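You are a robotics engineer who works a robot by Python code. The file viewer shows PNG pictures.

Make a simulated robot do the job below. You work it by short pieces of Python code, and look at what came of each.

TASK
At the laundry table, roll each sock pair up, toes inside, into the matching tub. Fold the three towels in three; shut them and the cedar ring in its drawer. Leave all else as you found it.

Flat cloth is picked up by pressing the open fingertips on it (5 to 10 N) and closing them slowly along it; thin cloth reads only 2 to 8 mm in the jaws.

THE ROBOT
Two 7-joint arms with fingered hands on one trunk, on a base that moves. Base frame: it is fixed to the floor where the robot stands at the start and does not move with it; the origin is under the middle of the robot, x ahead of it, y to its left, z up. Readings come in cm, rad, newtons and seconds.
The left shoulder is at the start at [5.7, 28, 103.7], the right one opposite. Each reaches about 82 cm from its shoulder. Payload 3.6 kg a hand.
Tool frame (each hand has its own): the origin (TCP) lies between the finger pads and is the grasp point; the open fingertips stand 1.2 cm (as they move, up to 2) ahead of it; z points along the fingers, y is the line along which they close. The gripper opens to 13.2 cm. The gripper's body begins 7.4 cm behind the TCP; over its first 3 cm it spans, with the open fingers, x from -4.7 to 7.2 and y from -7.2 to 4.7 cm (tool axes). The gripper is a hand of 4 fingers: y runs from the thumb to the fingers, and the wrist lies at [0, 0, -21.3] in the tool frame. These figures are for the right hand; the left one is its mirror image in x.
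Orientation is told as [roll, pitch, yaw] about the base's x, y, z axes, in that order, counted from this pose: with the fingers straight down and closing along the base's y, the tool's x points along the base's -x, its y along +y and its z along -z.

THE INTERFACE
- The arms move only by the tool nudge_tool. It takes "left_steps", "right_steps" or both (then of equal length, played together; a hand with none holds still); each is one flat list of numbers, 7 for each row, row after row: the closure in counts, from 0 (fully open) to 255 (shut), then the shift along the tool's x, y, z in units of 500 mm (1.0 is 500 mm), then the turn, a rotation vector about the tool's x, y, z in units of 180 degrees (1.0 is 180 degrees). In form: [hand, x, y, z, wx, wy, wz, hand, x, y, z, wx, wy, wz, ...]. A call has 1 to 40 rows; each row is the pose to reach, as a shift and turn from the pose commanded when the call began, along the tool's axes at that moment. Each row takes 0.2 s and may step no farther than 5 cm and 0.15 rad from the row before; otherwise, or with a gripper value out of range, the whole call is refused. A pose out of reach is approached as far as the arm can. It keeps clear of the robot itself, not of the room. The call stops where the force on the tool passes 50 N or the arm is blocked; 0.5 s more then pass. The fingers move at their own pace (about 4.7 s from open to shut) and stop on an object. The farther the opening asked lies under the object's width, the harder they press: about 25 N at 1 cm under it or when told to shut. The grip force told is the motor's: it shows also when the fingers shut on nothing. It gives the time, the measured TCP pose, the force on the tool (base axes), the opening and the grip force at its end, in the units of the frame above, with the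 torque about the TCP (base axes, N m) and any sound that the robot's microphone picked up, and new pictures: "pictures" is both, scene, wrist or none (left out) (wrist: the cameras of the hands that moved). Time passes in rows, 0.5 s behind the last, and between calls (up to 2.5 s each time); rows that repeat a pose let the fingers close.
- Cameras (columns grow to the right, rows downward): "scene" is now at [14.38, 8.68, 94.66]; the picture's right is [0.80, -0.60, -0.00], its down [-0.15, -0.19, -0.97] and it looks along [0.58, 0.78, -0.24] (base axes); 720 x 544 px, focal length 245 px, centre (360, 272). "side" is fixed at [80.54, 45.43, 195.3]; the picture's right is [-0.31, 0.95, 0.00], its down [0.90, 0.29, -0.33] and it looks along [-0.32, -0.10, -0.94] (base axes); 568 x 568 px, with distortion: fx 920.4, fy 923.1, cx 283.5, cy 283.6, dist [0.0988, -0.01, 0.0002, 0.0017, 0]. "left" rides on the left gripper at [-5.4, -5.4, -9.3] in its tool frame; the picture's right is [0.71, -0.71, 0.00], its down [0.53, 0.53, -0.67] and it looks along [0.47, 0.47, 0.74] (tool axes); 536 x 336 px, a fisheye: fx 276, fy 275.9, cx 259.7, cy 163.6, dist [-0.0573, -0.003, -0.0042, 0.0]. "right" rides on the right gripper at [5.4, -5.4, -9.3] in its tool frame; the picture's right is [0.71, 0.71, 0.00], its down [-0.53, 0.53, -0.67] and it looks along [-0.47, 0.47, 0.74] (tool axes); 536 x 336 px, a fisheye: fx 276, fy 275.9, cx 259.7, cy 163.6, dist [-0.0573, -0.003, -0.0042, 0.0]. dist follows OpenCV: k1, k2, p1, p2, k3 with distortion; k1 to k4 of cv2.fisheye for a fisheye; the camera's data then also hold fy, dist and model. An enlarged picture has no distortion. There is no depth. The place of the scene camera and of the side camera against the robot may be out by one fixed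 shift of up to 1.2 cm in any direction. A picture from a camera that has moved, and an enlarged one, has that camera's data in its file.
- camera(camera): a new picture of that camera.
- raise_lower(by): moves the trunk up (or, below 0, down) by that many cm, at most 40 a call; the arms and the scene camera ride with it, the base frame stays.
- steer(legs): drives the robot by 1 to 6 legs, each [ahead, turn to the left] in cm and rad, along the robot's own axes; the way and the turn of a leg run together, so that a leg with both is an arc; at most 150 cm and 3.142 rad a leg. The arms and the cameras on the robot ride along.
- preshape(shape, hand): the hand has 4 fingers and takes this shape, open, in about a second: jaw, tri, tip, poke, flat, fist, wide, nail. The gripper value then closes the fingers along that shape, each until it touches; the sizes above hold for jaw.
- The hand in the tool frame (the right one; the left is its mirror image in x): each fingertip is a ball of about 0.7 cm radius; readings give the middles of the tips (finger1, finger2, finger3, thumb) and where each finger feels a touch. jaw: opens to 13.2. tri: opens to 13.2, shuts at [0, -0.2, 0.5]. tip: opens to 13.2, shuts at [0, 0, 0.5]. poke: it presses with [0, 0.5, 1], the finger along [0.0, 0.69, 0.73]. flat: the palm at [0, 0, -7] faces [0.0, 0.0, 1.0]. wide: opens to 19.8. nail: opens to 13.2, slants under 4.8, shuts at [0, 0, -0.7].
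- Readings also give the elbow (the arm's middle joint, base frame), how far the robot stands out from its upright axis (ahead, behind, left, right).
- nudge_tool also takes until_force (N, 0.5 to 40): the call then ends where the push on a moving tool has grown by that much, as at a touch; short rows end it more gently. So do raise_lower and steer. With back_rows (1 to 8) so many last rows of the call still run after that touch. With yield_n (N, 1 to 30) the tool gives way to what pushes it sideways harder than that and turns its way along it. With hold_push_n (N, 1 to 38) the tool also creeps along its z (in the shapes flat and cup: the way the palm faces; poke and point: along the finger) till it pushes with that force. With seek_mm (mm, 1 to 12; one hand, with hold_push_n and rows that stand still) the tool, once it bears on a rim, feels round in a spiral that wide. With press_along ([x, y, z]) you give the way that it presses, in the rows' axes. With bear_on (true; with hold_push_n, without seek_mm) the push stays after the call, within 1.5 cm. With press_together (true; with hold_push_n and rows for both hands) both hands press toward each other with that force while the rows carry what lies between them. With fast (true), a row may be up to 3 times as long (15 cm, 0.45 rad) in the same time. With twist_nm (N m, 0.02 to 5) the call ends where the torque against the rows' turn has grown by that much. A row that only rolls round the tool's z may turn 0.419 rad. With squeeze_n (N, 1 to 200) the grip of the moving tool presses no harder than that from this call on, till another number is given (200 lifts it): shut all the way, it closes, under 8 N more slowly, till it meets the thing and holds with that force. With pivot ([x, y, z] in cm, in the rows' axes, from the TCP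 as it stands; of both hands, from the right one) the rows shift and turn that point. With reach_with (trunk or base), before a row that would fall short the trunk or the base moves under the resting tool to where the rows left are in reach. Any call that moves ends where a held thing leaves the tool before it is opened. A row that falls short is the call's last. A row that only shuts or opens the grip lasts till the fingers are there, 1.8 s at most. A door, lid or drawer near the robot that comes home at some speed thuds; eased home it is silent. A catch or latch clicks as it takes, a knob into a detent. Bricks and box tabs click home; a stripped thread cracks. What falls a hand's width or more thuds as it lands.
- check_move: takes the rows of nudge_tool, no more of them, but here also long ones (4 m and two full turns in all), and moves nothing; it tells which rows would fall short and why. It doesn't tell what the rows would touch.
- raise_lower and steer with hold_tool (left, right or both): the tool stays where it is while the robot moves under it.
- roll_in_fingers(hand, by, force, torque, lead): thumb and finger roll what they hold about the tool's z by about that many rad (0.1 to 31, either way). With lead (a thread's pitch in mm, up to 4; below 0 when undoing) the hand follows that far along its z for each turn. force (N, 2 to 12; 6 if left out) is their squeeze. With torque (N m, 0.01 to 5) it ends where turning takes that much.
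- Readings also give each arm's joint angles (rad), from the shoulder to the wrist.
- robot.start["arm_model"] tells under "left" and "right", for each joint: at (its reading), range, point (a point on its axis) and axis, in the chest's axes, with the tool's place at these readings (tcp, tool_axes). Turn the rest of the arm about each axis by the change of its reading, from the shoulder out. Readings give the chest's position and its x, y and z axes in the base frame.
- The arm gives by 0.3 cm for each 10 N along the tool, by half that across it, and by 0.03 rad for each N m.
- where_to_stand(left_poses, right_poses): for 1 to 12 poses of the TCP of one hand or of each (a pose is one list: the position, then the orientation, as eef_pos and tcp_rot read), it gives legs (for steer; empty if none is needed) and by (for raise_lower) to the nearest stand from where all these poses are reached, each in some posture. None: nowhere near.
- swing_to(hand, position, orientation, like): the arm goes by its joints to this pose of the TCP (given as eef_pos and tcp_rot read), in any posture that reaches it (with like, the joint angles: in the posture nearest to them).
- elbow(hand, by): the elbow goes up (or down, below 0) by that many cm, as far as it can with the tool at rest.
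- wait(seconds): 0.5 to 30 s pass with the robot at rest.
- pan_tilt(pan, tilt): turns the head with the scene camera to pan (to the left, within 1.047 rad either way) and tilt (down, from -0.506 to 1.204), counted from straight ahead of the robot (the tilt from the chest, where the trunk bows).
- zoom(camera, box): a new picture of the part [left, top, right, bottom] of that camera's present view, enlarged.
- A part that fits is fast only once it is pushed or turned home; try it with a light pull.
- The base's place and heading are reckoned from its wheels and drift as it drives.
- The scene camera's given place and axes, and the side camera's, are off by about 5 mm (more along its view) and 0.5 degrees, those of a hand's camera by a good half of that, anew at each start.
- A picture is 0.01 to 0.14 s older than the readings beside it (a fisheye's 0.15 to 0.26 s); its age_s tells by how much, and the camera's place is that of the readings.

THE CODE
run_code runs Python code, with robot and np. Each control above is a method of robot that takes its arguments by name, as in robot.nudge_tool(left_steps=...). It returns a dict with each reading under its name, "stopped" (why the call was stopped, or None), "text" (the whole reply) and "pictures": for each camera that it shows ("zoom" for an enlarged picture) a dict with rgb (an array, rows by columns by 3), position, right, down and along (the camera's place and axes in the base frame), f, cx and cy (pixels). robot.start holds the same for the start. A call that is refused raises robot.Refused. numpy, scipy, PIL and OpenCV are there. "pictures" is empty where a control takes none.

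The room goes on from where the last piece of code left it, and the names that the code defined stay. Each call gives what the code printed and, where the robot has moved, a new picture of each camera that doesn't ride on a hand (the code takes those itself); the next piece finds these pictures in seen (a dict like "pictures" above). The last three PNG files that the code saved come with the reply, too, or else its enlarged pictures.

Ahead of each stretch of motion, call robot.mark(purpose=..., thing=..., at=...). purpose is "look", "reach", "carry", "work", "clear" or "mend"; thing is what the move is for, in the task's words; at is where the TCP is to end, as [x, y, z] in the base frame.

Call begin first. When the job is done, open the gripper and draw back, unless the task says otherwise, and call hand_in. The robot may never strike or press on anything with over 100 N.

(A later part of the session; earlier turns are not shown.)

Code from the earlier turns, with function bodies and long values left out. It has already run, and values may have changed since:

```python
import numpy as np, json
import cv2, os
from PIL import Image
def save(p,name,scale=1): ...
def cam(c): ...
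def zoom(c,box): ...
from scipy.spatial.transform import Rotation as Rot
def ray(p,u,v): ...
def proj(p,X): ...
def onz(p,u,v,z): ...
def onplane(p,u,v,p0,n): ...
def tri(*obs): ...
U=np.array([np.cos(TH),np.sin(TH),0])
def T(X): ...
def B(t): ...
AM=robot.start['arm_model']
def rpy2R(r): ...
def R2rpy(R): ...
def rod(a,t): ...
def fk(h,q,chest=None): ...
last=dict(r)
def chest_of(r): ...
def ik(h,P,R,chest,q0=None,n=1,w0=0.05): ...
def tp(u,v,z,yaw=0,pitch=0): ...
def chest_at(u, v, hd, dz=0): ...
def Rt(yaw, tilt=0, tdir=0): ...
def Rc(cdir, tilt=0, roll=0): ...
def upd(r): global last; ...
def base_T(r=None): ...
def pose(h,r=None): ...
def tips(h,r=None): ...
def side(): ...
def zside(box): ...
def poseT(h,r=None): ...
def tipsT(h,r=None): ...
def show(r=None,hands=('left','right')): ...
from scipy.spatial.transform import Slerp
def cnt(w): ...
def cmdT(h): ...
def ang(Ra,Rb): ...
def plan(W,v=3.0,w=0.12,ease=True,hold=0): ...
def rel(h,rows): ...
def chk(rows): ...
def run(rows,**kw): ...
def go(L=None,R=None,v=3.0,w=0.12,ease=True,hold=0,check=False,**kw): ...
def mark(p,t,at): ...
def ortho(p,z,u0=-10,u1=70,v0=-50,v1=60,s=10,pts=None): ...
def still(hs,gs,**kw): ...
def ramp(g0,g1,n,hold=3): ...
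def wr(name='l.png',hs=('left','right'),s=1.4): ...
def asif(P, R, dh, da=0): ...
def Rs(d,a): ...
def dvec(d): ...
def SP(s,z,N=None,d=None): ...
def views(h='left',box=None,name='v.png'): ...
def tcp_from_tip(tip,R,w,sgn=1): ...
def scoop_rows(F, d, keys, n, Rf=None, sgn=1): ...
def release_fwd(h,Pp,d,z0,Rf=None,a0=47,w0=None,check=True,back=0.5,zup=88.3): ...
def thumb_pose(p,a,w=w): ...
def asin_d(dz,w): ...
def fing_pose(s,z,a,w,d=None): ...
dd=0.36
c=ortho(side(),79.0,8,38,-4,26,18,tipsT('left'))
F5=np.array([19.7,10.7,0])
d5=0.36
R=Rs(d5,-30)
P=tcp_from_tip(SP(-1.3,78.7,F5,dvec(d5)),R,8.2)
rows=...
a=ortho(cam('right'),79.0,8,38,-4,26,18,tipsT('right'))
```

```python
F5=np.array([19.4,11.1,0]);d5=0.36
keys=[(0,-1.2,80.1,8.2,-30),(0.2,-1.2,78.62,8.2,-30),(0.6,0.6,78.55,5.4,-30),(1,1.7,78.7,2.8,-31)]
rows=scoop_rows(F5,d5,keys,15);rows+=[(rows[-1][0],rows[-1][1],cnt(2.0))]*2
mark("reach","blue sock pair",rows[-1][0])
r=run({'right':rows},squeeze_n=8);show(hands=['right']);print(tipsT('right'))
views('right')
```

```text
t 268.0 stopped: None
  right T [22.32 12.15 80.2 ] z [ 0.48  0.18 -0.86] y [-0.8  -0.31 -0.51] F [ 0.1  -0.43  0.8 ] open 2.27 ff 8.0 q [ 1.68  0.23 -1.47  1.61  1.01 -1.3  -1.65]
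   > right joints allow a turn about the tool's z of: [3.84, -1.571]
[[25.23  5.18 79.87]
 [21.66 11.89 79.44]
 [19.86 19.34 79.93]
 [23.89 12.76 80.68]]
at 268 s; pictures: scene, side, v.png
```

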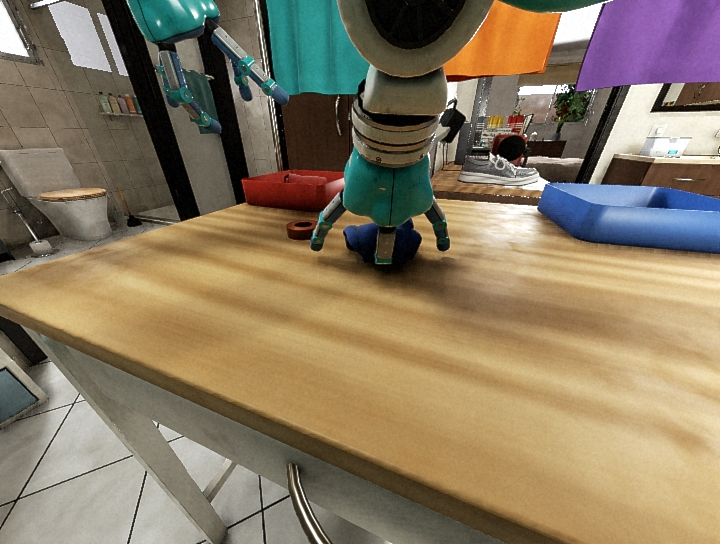

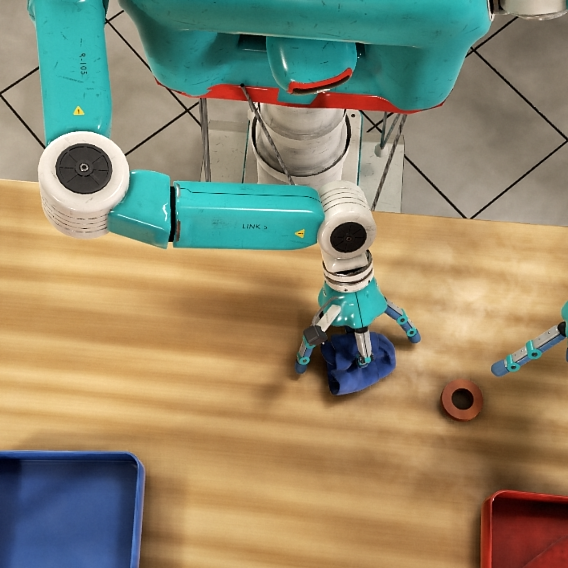

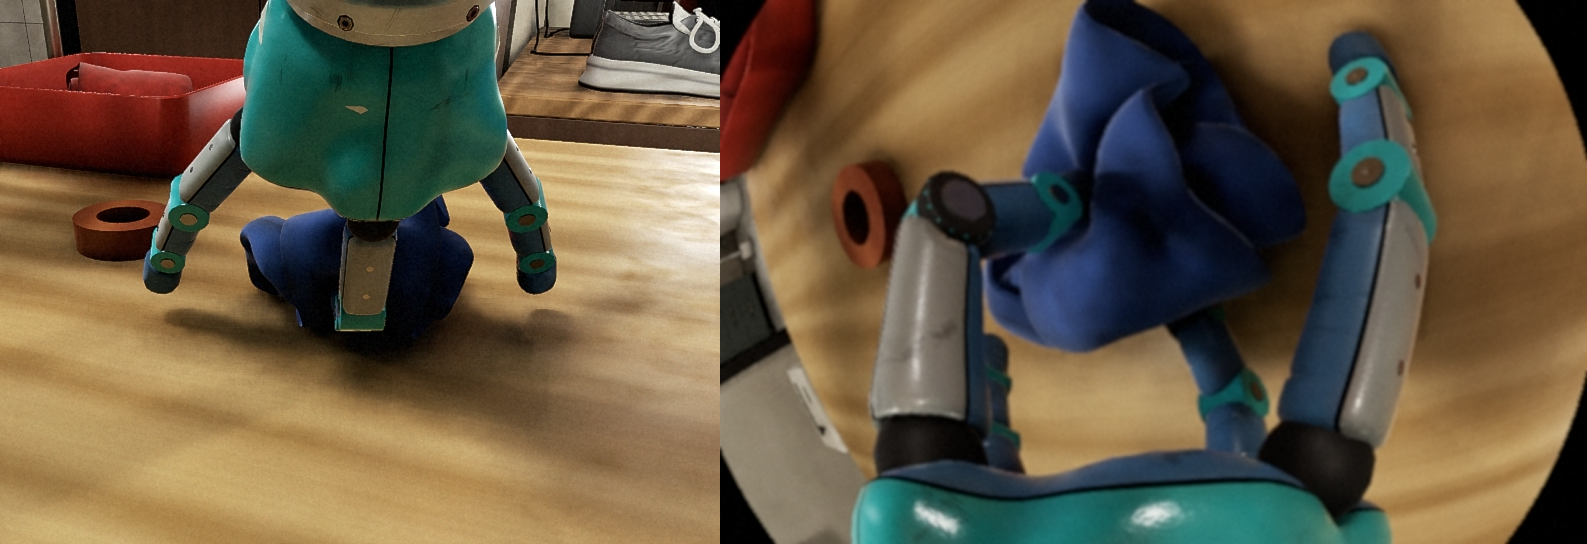

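```python
mark("carry","blue sock pair",[48.8,-22.3,81])
rows=go(R=[([23.5,11,85],None,cnt(1.8)),([33,-4,90.5],Rs(-0.2,-32)),([46,-19.5,90.5],Rs(-0.68,-33)),([48.9,-22.4,87.5],Rs(-0.72,-34))],v=3,check=True)
r=run(rows);show(hands=['right'])
z1=zoom('scene',[540,90,720,260]);save(z1,'z1.png',1.2)
save(ortho(cam('right'),84.0,33,65,-38,-6,18,tipsT('right')),'o1.png')
save(cam('right'),'r.png',1.6)
```

```text
18 rows: every row is in reach
right fingertips at the last pose, as now bent (base frame): [[79.1, 11.3, 87.0], [81.8, 18.4, 86.7], [86.3, 24.6, 87.1], [83.8, 17.3, 87.9]]
t 272.1 stopped: None
  right T [ 48.87 -22.43  87.38] z [ 0.42 -0.37 -0.83] y [-0.62  0.55 -0.56] F [0. 0. 0.] open 1.62 ff 0.2 q [ 1.66  0.49 -1.41  0.73  1.12 -1.38 -1.76]
   > right joints allow a turn about the tool's z of: [4.887, -1.222]
at 273 s; pictures: scene, side, z1.png, o1.png, r.png
```

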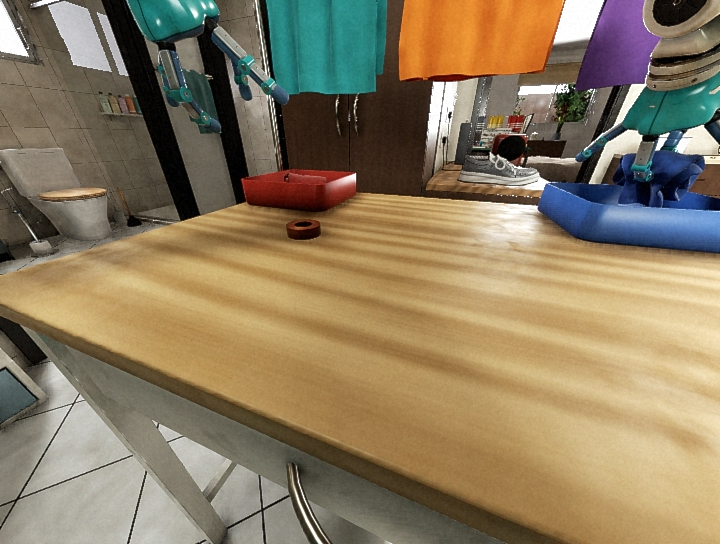

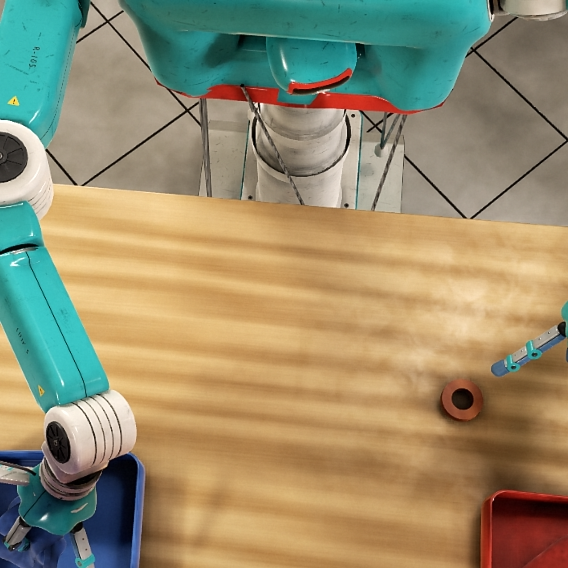

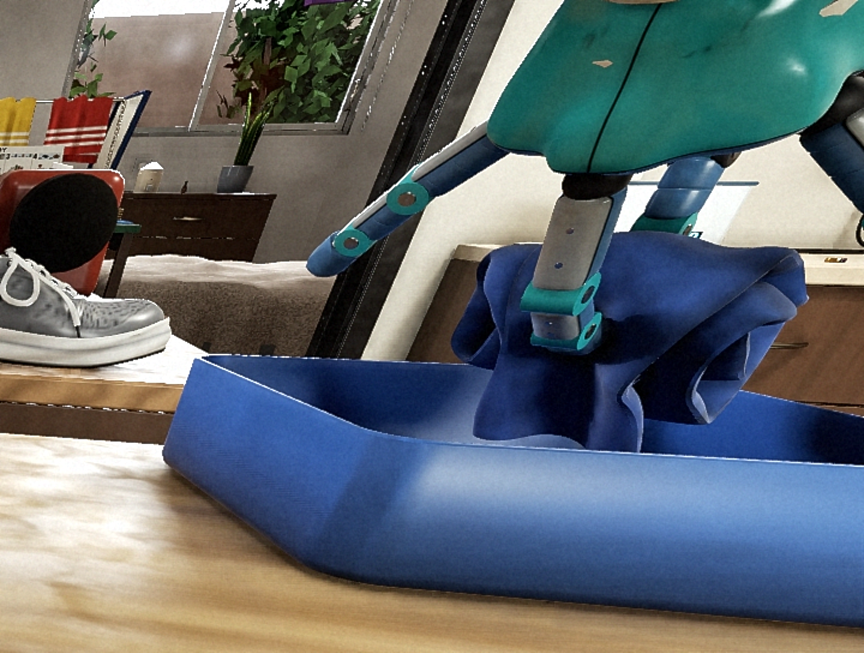

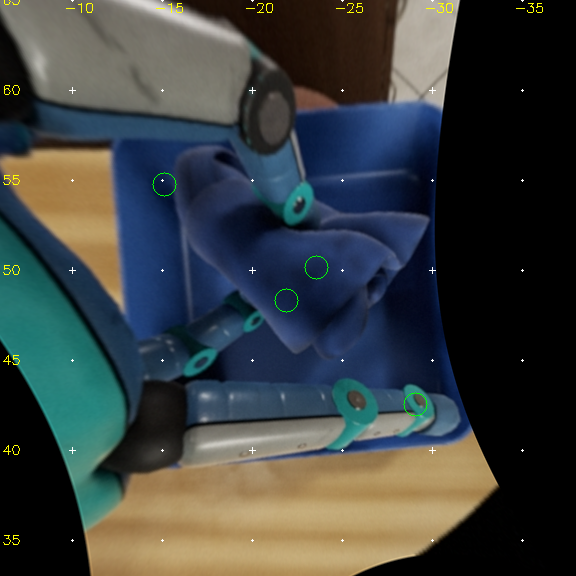

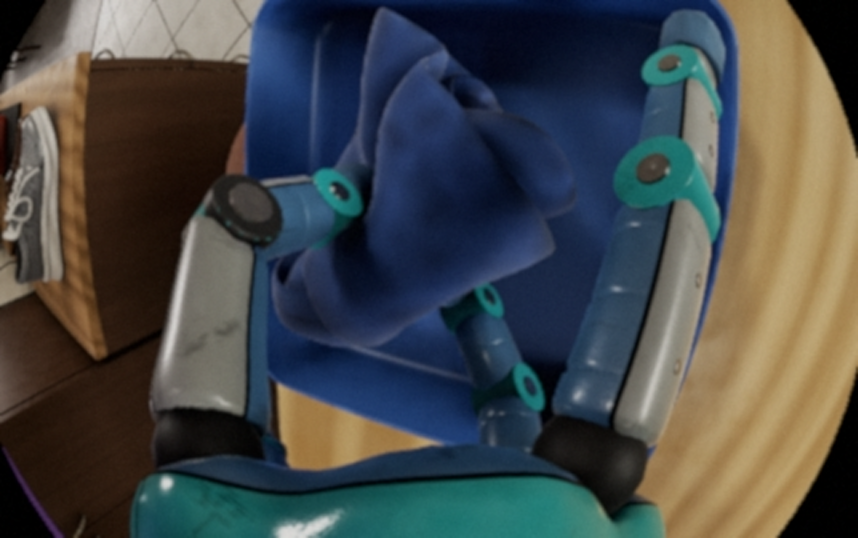

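```python
e=dvec(-0.72);Pc=np.array([49.2,-22.1,0])
rows=go(R=[(Pc+1.0*e+[0,0,85],Rs(-0.72,-37),cnt(1.3)),(Pc+1.2*e+[0,0,82.9],),(Pc-0.2*e+[0,0,81.5],Rs(-0.72,-33)),(Pc-1.2*e+[0,0,80.8],Rs(-0.72,-27))],v=1.1,check=True)
r=run(rows,until_force=5);show(hands=['right'])
save(cam('right'),'r.png',1.6)
```

```text
9 rows: every row is in reach
right fingertips at the last pose, as now bent (base frame): [[77.1, 11.0, 81.3], [80.8, 19.4, 79.8], [85.8, 27.5, 81.5], [83.2, 18.2, 81.0]]
t 276.4 stopped: None
  right T [ 48.25 -21.33  80.82] z [ 0.34 -0.3  -0.89] y [-0.67  0.59 -0.45] F [ 0.27 -0.17  1.1 ] open 1.33 ff 0.1 q [ 1.58  0.38 -1.35  0.54  1.16 -1.32 -1.87]
   > right joints allow a turn about the tool's z of: [4.887, -1.047]
at 277 s; pictures: scene, side, r.png
```

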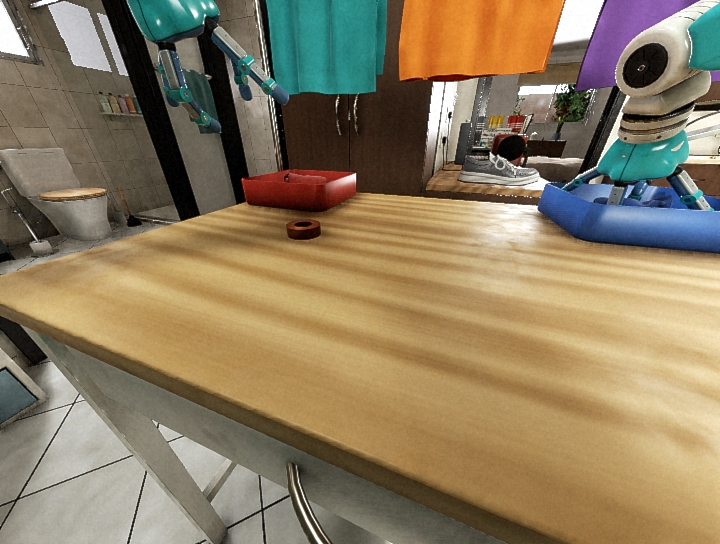

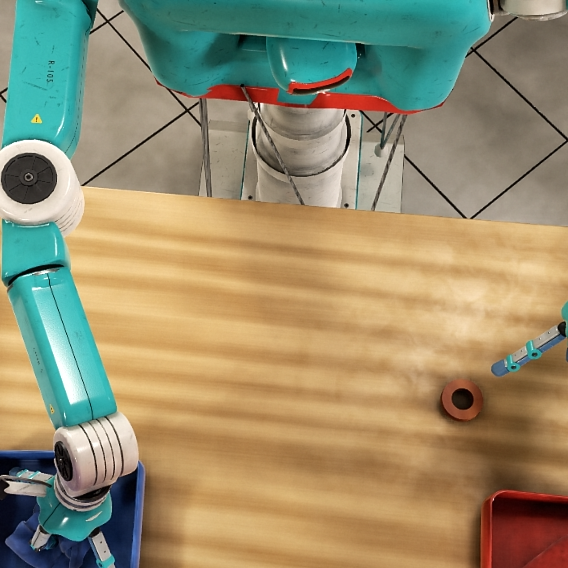

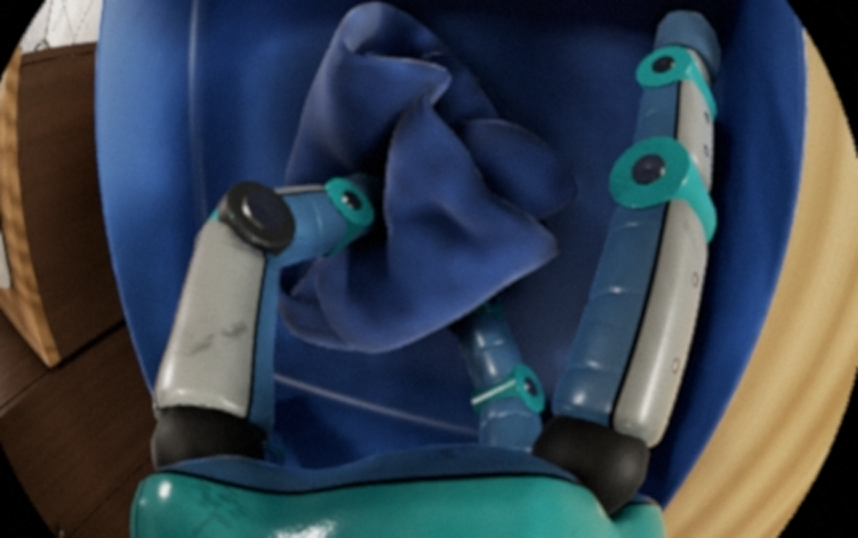

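```python
mark("clear","blue sock pair",[45.5,-20.5,89.5])
r=go(R=[([48.3,-21.4,81.4],Rs(-0.72,-25),cnt(7.6)),([47.6,-21,86],),([45.5,-20.5,89.5],Rs(-0.55,-22))],v=2.2)
show()
p=cam('right'); save(p,'r.png',2)
import inspect
```

```text
t 280.8 stopped: None
  left T [28.02 36.04 95.01] z [ 0.5  -0.   -0.86] y [-0.86 -0.01 -0.5 ] F [ 0.23  0.56 -2.  ] open 6.67 ff 0.0 q [ 2.27  1.49 -2.12  2.03 -1.59  0.93  0.96]
  right T [ 45.56 -20.48  89.48] z [ 0.32 -0.2  -0.93] y [-0.79  0.49 -0.38] F [ 0.15 -0.24  0.  ] open 7.63 ff 0.1 q [ 1.68  0.59 -1.32  0.87  1.31 -1.47 -1.95]
   > right joints allow a turn about the tool's z of: [5.061, -1.047]
at 281 s; pictures: scene, side, r.png
```

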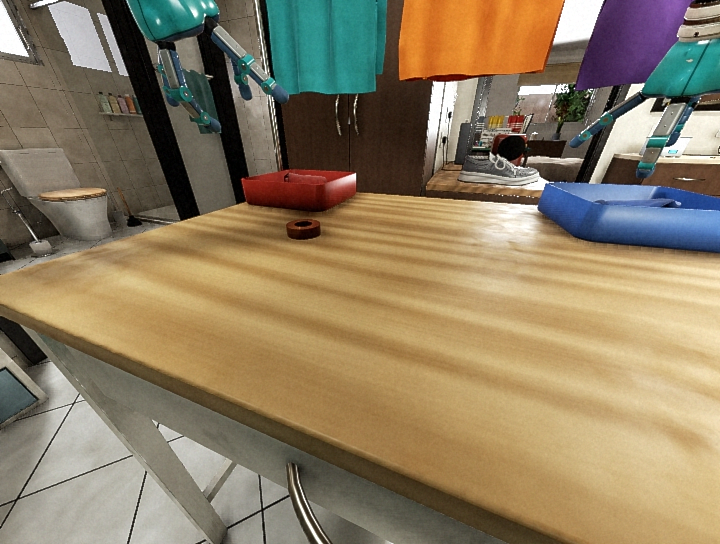

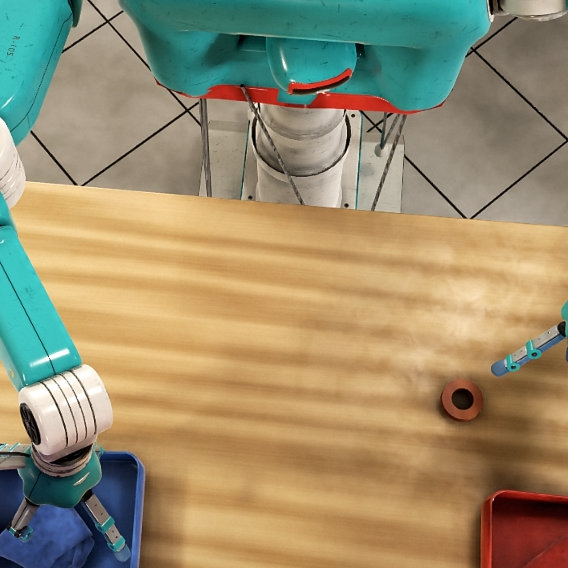

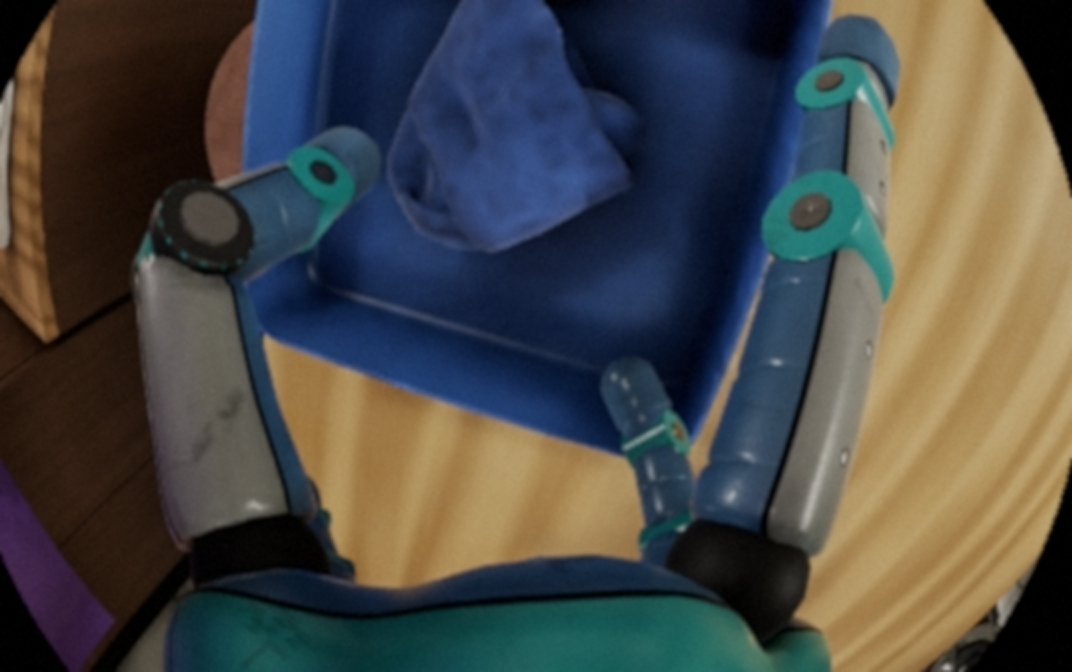

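```python
a=zoom('side',[0,440,150,568]); save(a,'a.png')
b=zoom('scene',[530,150,720,290]); save(b,'b.png')
c=zoom('right',[160,0,360,140]); save(c,'c.png')
for k in ['a','b','c']: print(eval(k)['rgb'].shape)
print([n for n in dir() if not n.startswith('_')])
```

```text
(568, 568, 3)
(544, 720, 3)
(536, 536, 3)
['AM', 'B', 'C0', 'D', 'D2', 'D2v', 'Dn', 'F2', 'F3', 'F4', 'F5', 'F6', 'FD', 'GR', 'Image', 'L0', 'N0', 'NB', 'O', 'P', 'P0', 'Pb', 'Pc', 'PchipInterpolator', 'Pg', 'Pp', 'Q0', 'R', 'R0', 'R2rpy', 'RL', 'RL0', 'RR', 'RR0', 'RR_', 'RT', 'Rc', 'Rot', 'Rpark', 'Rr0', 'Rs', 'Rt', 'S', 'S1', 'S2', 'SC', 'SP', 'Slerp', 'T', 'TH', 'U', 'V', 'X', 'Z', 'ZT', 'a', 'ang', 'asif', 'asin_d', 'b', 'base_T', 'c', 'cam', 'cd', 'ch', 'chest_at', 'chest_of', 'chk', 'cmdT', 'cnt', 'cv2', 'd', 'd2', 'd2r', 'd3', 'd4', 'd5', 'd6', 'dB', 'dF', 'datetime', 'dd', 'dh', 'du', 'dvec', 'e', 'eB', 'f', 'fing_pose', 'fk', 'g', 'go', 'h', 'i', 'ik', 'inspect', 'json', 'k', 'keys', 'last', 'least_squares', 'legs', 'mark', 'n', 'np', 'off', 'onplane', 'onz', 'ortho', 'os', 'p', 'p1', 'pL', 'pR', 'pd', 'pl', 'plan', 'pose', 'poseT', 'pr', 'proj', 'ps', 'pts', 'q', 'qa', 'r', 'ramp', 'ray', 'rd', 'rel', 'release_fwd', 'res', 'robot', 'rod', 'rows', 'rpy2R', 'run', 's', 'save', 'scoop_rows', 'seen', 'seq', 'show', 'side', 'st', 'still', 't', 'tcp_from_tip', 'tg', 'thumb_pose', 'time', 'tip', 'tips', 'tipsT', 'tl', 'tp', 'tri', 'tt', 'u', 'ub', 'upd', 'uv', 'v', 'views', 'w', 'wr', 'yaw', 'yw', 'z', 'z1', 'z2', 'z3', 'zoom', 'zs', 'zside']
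at 281 s; pictures: a.png, b.png, c.png
```

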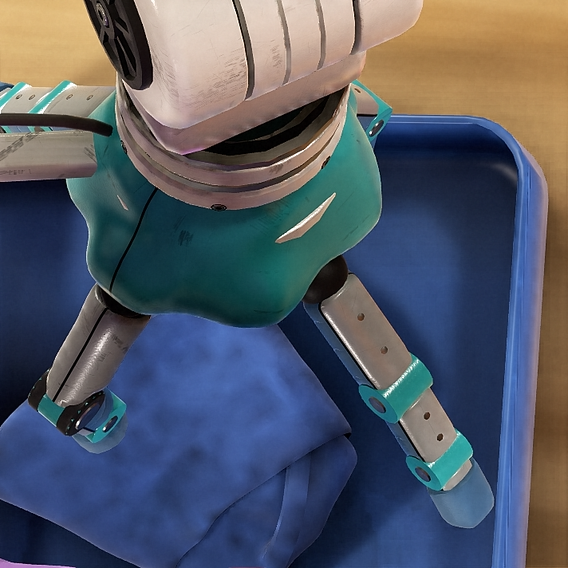

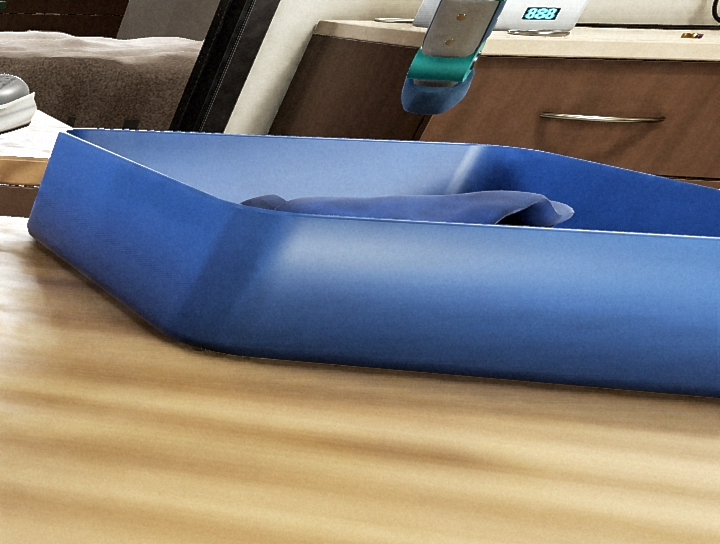

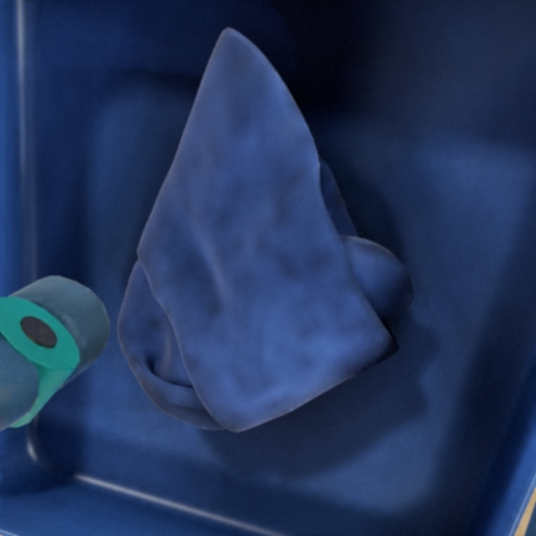

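```python
p=cam('right')
im=ortho(p,82.5,36,62,-36,-9,s=25); Image.fromarray(im).save('a.png')
ps=side()
im=ortho(ps,82.5,36,62,-36,-9,s=25); Image.fromarray(im).save('b.png')
zz=zoom('right',[180,0,340,135]); 
g=(255*(zz['rgb']/255.)**0.6).astype(np.uint8); Image.fromarray(cv2.resize(g,None,fx=1.6,fy=1.6,interpolation=cv2.INTER_CUBIC)).save('c.png')
print(T(p['position']))
```

```text
[ 44.   -25.9  100.09]
at 281 s; pictures: a.png, b.png, c.png
```

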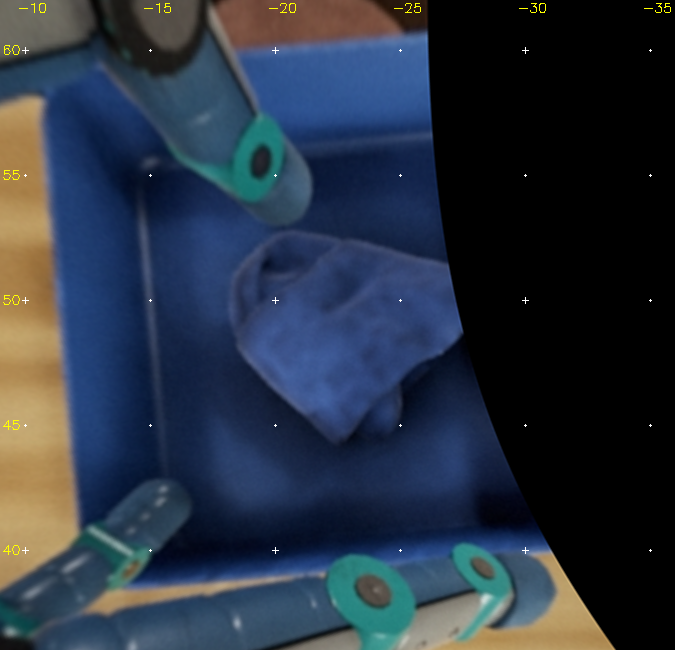

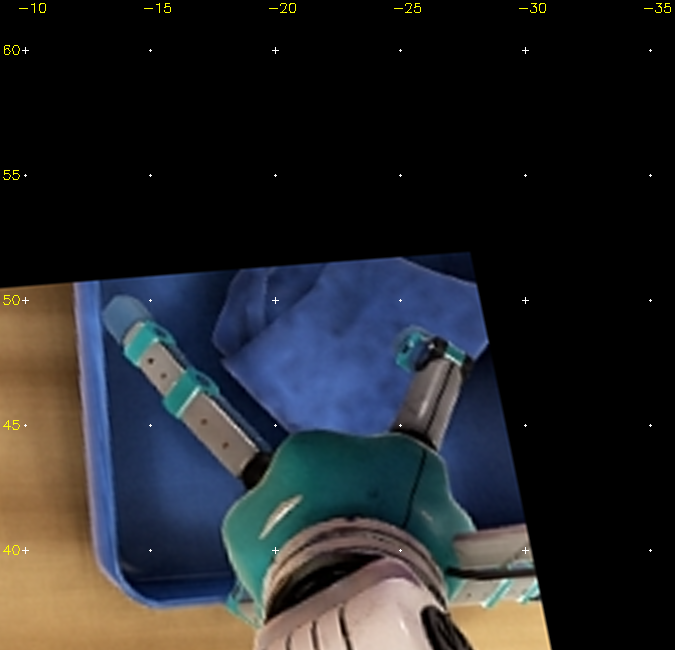

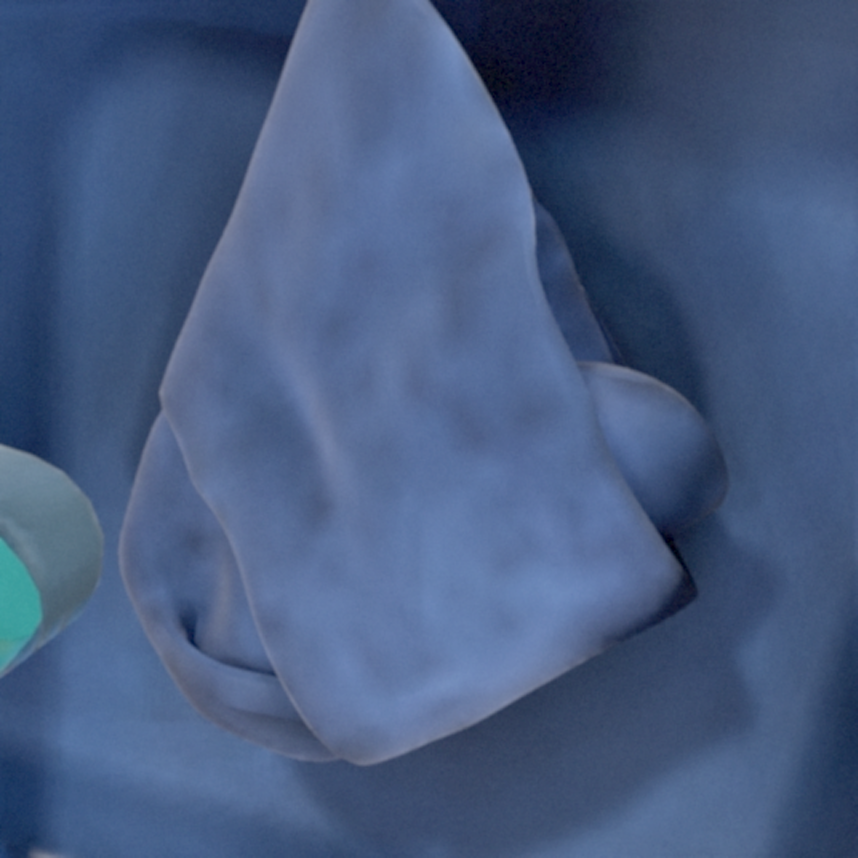

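```python
mark("look","towels",list(poseT('right')[0]))
r=upd(robot.pan_tilt(pan=0.05,tilt=0.2))
ps=cam('scene'); save(ps,'a.png',1.5)
a=zoom('scene',[255,100,455,251]); save(a,'b.png')
print(T(ps['position']))
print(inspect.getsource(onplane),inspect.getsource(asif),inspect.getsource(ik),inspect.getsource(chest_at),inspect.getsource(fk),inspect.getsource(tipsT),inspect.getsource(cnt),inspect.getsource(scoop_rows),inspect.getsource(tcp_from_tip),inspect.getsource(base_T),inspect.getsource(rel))
```

```text
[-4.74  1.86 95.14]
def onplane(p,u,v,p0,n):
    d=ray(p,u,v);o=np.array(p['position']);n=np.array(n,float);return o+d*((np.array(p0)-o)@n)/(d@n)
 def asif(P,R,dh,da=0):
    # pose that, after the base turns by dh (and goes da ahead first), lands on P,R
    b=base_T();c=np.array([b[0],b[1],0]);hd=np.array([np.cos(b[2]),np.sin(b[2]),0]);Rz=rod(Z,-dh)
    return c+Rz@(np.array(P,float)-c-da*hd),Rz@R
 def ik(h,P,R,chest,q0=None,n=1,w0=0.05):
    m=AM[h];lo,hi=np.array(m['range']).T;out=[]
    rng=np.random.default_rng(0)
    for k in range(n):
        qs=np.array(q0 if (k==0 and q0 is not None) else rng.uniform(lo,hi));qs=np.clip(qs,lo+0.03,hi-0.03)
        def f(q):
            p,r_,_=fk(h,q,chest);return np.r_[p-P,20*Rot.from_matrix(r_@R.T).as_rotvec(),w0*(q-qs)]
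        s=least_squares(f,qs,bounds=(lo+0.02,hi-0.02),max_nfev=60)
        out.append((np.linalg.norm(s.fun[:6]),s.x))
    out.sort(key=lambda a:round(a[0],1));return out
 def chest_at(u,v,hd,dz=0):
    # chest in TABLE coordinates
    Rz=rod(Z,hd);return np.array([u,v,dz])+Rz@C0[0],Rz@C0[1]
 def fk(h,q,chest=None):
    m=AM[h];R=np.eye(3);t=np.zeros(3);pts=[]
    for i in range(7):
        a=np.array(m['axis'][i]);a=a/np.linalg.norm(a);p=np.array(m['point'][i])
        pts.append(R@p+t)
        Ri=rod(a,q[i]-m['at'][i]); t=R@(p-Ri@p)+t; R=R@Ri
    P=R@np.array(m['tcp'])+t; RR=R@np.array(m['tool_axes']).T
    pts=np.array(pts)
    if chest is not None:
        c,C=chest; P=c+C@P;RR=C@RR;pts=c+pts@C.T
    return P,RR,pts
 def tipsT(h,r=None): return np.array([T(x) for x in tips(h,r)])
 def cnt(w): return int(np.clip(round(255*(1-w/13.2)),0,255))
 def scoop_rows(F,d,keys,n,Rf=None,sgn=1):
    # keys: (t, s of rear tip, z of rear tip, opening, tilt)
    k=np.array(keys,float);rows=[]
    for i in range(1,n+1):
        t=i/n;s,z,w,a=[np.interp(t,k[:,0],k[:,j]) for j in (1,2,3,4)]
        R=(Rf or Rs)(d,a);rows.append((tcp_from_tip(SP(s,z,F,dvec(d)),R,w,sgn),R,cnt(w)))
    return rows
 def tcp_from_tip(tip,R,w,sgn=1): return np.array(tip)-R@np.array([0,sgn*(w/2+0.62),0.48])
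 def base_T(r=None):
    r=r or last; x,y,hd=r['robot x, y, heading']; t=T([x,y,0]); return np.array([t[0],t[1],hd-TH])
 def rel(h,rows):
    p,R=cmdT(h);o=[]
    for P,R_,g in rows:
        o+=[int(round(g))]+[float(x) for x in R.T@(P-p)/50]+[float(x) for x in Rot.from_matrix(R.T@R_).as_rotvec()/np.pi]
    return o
at 282 s; pictures: scene, side, a.png, b.png
```

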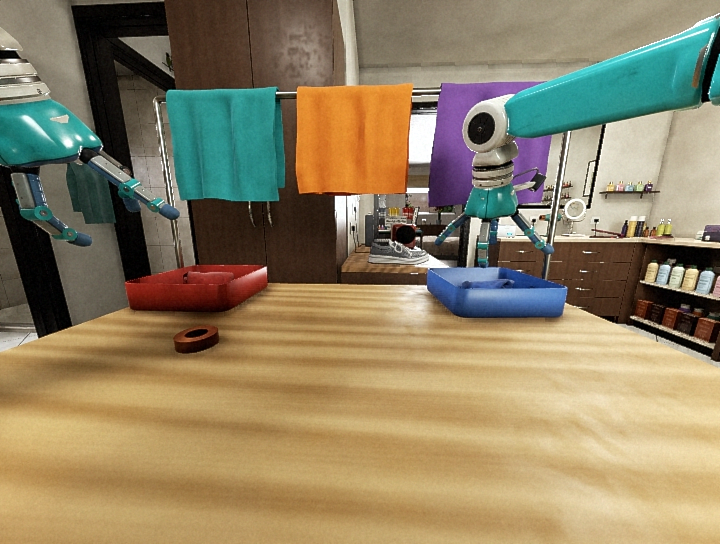

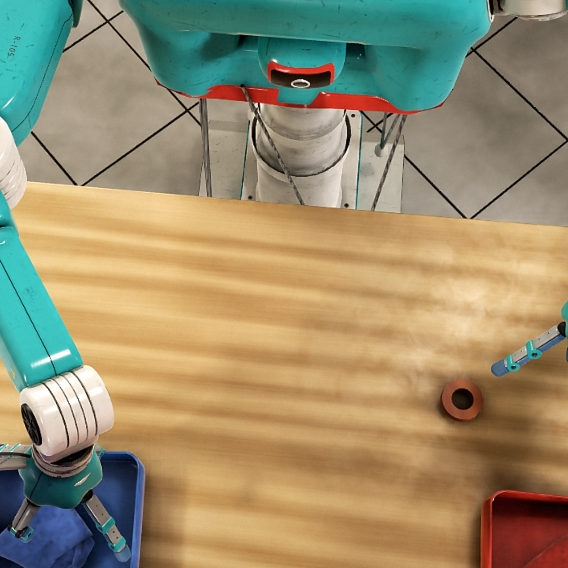

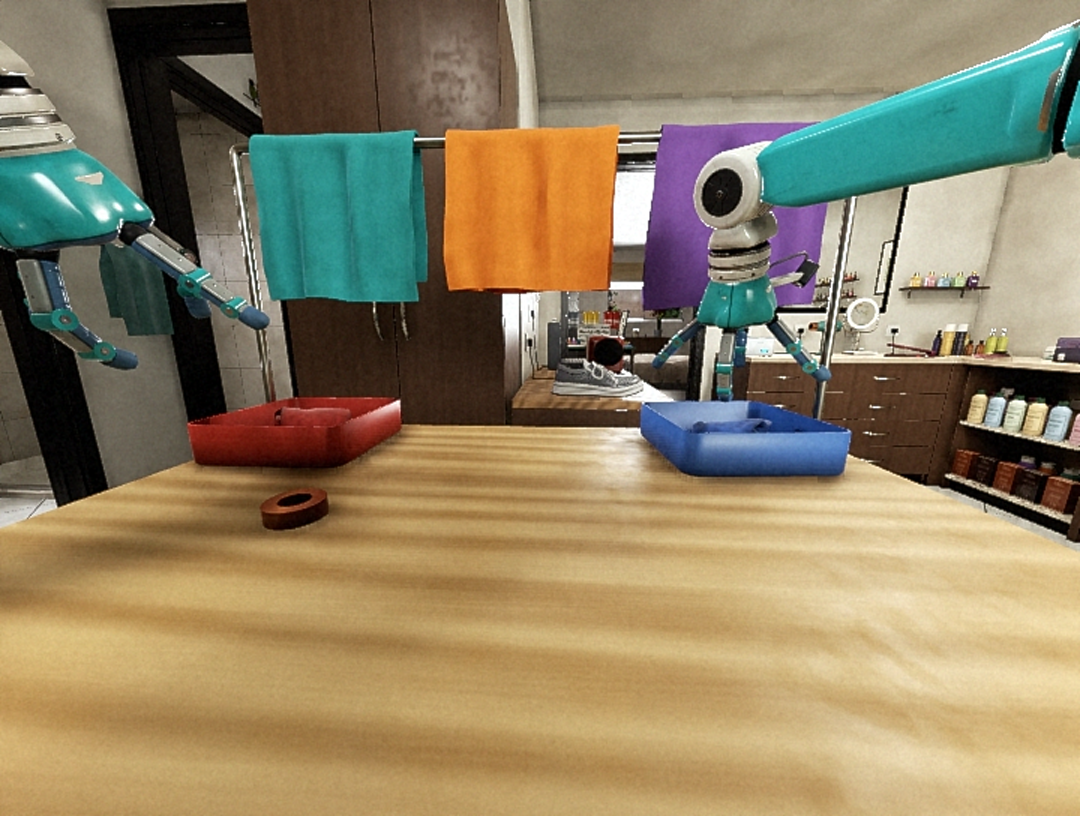

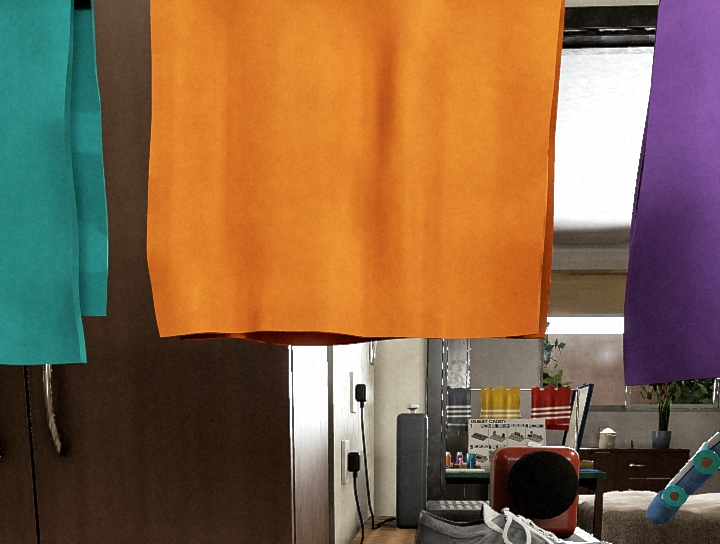

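```python
def onU(p,x,y,u): return T(onplane(p,x,y,B([u,0,0]),U))
for nm,(x,y) in dict(oL=(160,337),oR=(537,335),tR=(86,362),pL=(624,385)).items():
    print(nm,[onU(a,x,y,u).round(1) for u in (54,56)])
for nm,(x,y) in dict(otopL=(445,129),otopR=(618,125),tL=(268,299),pR=(815,303)).items():
    print(nm,[onU(ps,x/1.5,y/1.5,u).round(1) for u in (54,56)])
for aa in (-105,-115):
  rows=go(L=[([36,26,96],Rs(0,-70),cnt(4.5)),([47,18.5,98],Rs(0,aa)),([56,18.5,102.5],)],
        R=[([38,-12,94],Rs(-0.2,-65),cnt(4.5)),([47,-4,98],Rs(0.05,aa)),([56,-3.5,102.5],)],check=True,v=4,w=0.14)
for h in ('left','right'): print(np.round(AM[h]['range'],2).tolist())
print(last.keys())
```

```text
oL [array([ 54. ,  19.4, 101.5]), array([ 56. ,  20. , 101.8])]
oR [array([ 54. ,  -4.9, 101.5]), array([ 56. ,  -5.1, 101.7])]
tR [array([ 54. ,  24.4, 100. ]), array([ 56. ,  25.1, 100.2])]
pL [array([ 54. , -10.5,  98.4]), array([ 56. , -10.9,  98.6])]
otopL [array([ 54. ,  18.9, 123.7]), array([ 56. ,  19.4, 124.7])]
otopR [array([ 54. ,  -5.7, 123.5]), array([ 56. ,  -5.9, 124.5])]
tL [array([ 54. ,  49. , 100.4]), array([ 56. ,  50.6, 100.6])]
pR [array([ 54. , -35.6,  99.4]), array([ 56. , -36.9,  99.6])]
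15 rows: left hand would fall short: row 8, 9, 10, 11, 12, 13, 14, 15 (row 8: joint 5 at its end (1 is at the shoulder); short by 2.5 cm and 0.122 rad; another posture of the arm reaches the last pose; with reach_with the robot looks for a place from which the rows are in reach)
left fingertips at the last pose, as now bent (base frame): [[77.0, 68.5, 102.2], [81.6, 59.7, 98.7], [81.7, 50.5, 102.3], [79.6, 59.3, 106.4]]
right fingertips at the last pose, as now bent (base frame): [[87.2, 29.3, 102.4], [86.7, 38.6, 98.3], [81.5, 47.1, 102.3], [84.5, 38.0, 107.0]]
16 rows: left hand would fall short: row 8, 9, 10, 11, 12, 13, 14, 15, 16 (row 8: joint 5 at its end (1 is at the shoulder); short by 2.1 cm and 0.14 rad; another posture of the arm reaches the last pose; with reach_with the robot looks for a place from which the rows are in reach)
left fingertips at the last pose, as now bent (base frame): [[77.1, 68.6, 102.0], [82.2, 59.9, 99.0], [81.7, 50.5, 102.2], [78.9, 59.1, 106.2]]
right fingertips at the last pose, as now bent (base frame): [[87.2, 29.3, 102.3], [87.4, 38.8, 98.6], [81.6, 47.1, 102.1], [83.7, 37.8, 106.8]]
[[-1.15, 2.97], [-0.4, 2.57], [-2.57, 2.57], [0.03, 2.51], [-2.86, 2.86], [-2.01, 2.01], [-3.0, 3.0]]
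[[-1.15, 2.97], [-0.4, 2.57], [-2.57, 2.57], [0.03, 2.51], [-2.86, 2.86], [-2.01, 2.01], [-3.0, 3.0]]
dict_keys(['stopped', 'text', 'clock', 'left_eef_pos', 'left_tcp_rot', 'left_wrist_force', 'left_torque', 'left_opening', 'left_finger_force', 'left_shape', 'left_fingertips', 'left_joint angles', 'left_elbow', 'right_eef_pos', 'right_tcp_rot', 'right_wrist_force', 'right_torque', 'right_opening', 'right_finger_force', 'right_shape', 'right_fingertips', 'right_joint angles', 'right_elbow', 'trunk travel left (down, up)', 'robot x, y, heading', 'stands out', 'chest position', 'chest axes', 'head pan, tilt', 'pictures'])
at 282 s; pictures: scene, side
```

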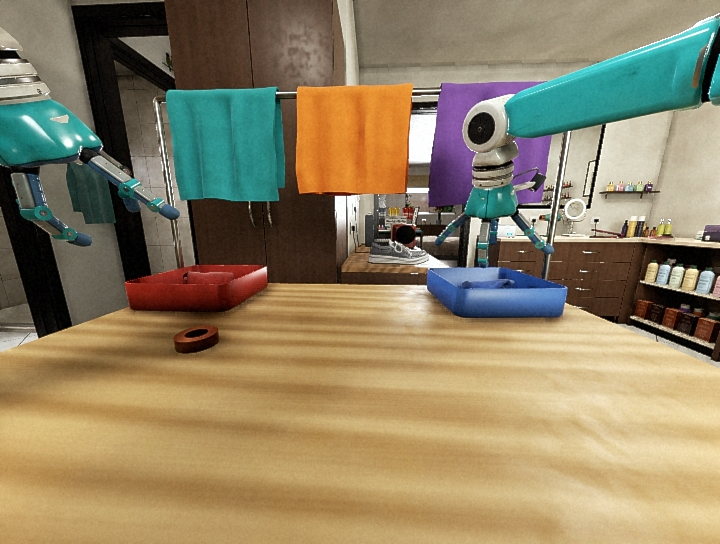

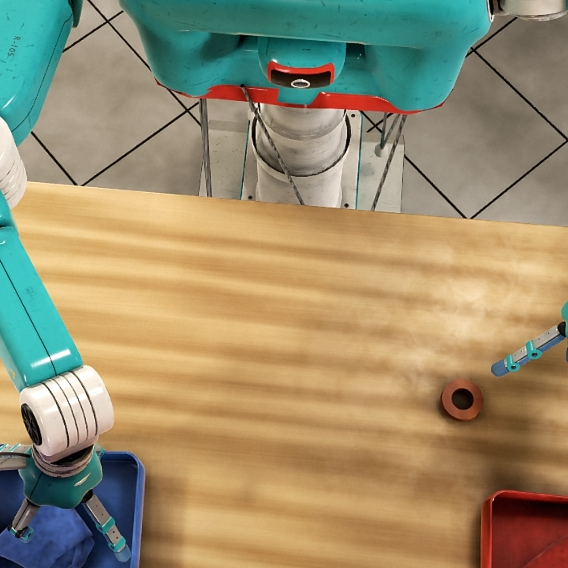

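```python
def towel_keys(vh,vl,yaw=0):
    return [([47,vh,98],Rs(yaw,-112)),([56,vh,102.5],Rs(yaw,-112)),([45,vh,108],Rs(0,-112)),([36,vl,125],Rs(0,-115)),([31,vl,145],Rs(0,-125)),([28,vl,158],Rs(0,-130)),
      ([37,vl,128],Rs(0,-85)),([20,vl,111],Rs(0,-45)),([4,vl,95],Rs(0,-5)),([12,vl,88],Rs(0,12)),([20.5,vl,80.5],Rs(0,30)),([28,vl,85],Rs(0,15)),([36,vl,79.3],Rs(0,0)),([20,vl,93],Rs(0,-10)),([4,vl,81],Rs(0,-20))]
ks=[([38,-12,94],Rs(-0.2,-65))]+towel_keys(-3.5,-7)
r=robot.check_move(right_steps=rel('right',[(np.array(k[0],float),k[1],200) for k in ks])); print(r['text'])
b=base_T(); ch=chest_at(*b)
def follow(h,ks,q,ch,n=6,verbose=True):
    P0,R0_,_=fk(h,q,ch);out=[]
    for P1,R1 in [k[:2] for k in ks]:
        P1=np.array(P1,float);sl=Slerp([0,1],Rot.from_matrix(np.array([R0_,R1])));em=0
        for i in range(1,n+1):
            e,q=ik(h,P0+(P1-P0)*i/n,sl(i/n).as_matrix(),ch,q)[0];em=max(em,e)
        P0,R0_=P1,R1;out.append(q)
        if verbose: print(P1,'err %.1f'%em,q.round(2),'elbow',fk(h,q,ch)[2][3].round(0))
    return out
qs=follow('right',ks,np.array(last['right_joint angles']),ch)
print(last['stands out'],last['trunk travel left (down, up)'],T(last['chest position']),ch[0])
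```

```text
every row is in reach
right fingertips at the last pose, as now bent (base frame): [[37.2, 13.9, 81.6], [31.3, 21.8, 79.2], [32.7, 32.0, 82.1], [39.5, 23.8, 82.2]]
[ 38. -12.  94.] err 0.0 [ 1.69  0.76 -1.5   1.87  0.54 -1.54 -1.33] elbow [ 13. -36. 109.]
[47.  -3.5 98. ] err 0.0 [ 1.63  0.4  -1.79  1.27 -0.37 -1.42 -0.96] elbow [ 14. -26. 103.]
[ 56.   -3.5 102.5] err 0.0 [ 1.66  0.21 -1.77  0.65 -0.37 -1.   -0.85] elbow [ 14. -20. 102.]
[ 45.   -3.5 108. ] err 0.0 [ 1.8   0.54 -1.71  1.49 -0.23 -1.43 -1.09] elbow [ 14. -28. 110.]
[ 36.  -7. 125.] err 0.0 [ 2.08  0.84 -1.57  1.88  0.   -1.5  -1.32] elbow [  9. -35. 120.]
[ 31.  -7. 145.] err 0.0 [ 2.35  0.88 -1.45  1.65  0.15 -1.29 -1.52] elbow [  4. -34. 127.]
[ 28.  -7. 158.] err 0.0 [ 2.52  0.79 -1.4   1.28  0.25 -1.06 -1.69] elbow [  1. -30. 131.]
[ 37.  -7. 128.] err 0.0 [ 2.26  0.86 -1.43  1.65  0.79 -1.31 -1.69] elbow [  6. -34. 125.]
[ 20.  -7. 111.] err 0.0 [ 2.24  0.93 -1.29  2.08  1.51 -1.6  -1.48] elbow [  5. -36. 125.]
[ 4. -7. 95.] err 0.0 [ 2.03  0.83 -1.27  2.33  1.96 -1.43 -1.21] elbow [  9. -35. 120.]
[12. -7. 88.] err 0.0 [ 1.76  0.78 -1.39  1.95  1.97 -1.46 -1.64] elbow [ 12. -35. 112.]
[20.5 -7.  80.5] err 0.0 [ 1.59  0.53 -1.45  1.25  2.07 -1.67 -2.12] elbow [ 14. -30. 104.]
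[28. -7. 85.] err 0.0 [ 1.71  0.52 -1.45  1.12  1.95 -1.63 -2.21] elbow [ 14. -28. 108.]
[36.  -7.  79.3] err 0.0 [ 1.66  0.42 -1.52  0.91  1.75 -1.4  -2.32] elbow [ 14. -26. 105.]
[20. -7. 93.] err 0.0 [ 1.92  0.82 -1.43  1.92  1.74 -1.44 -1.64] elbow [ 11. -35. 116.]
[ 4. -7. 81.] err 0.0 [ 2.94  0.   -2.3   2.49  0.55 -0.24  0.4 ] elbow [ -9.  -7. 129.]
[75.0, 26.0, 60.0, 39.0] [-30.7, 36.9] [-21.44   1.19 102.95] [-21.22   1.31 102.92]
at 282 s; pictures: scene, side
```

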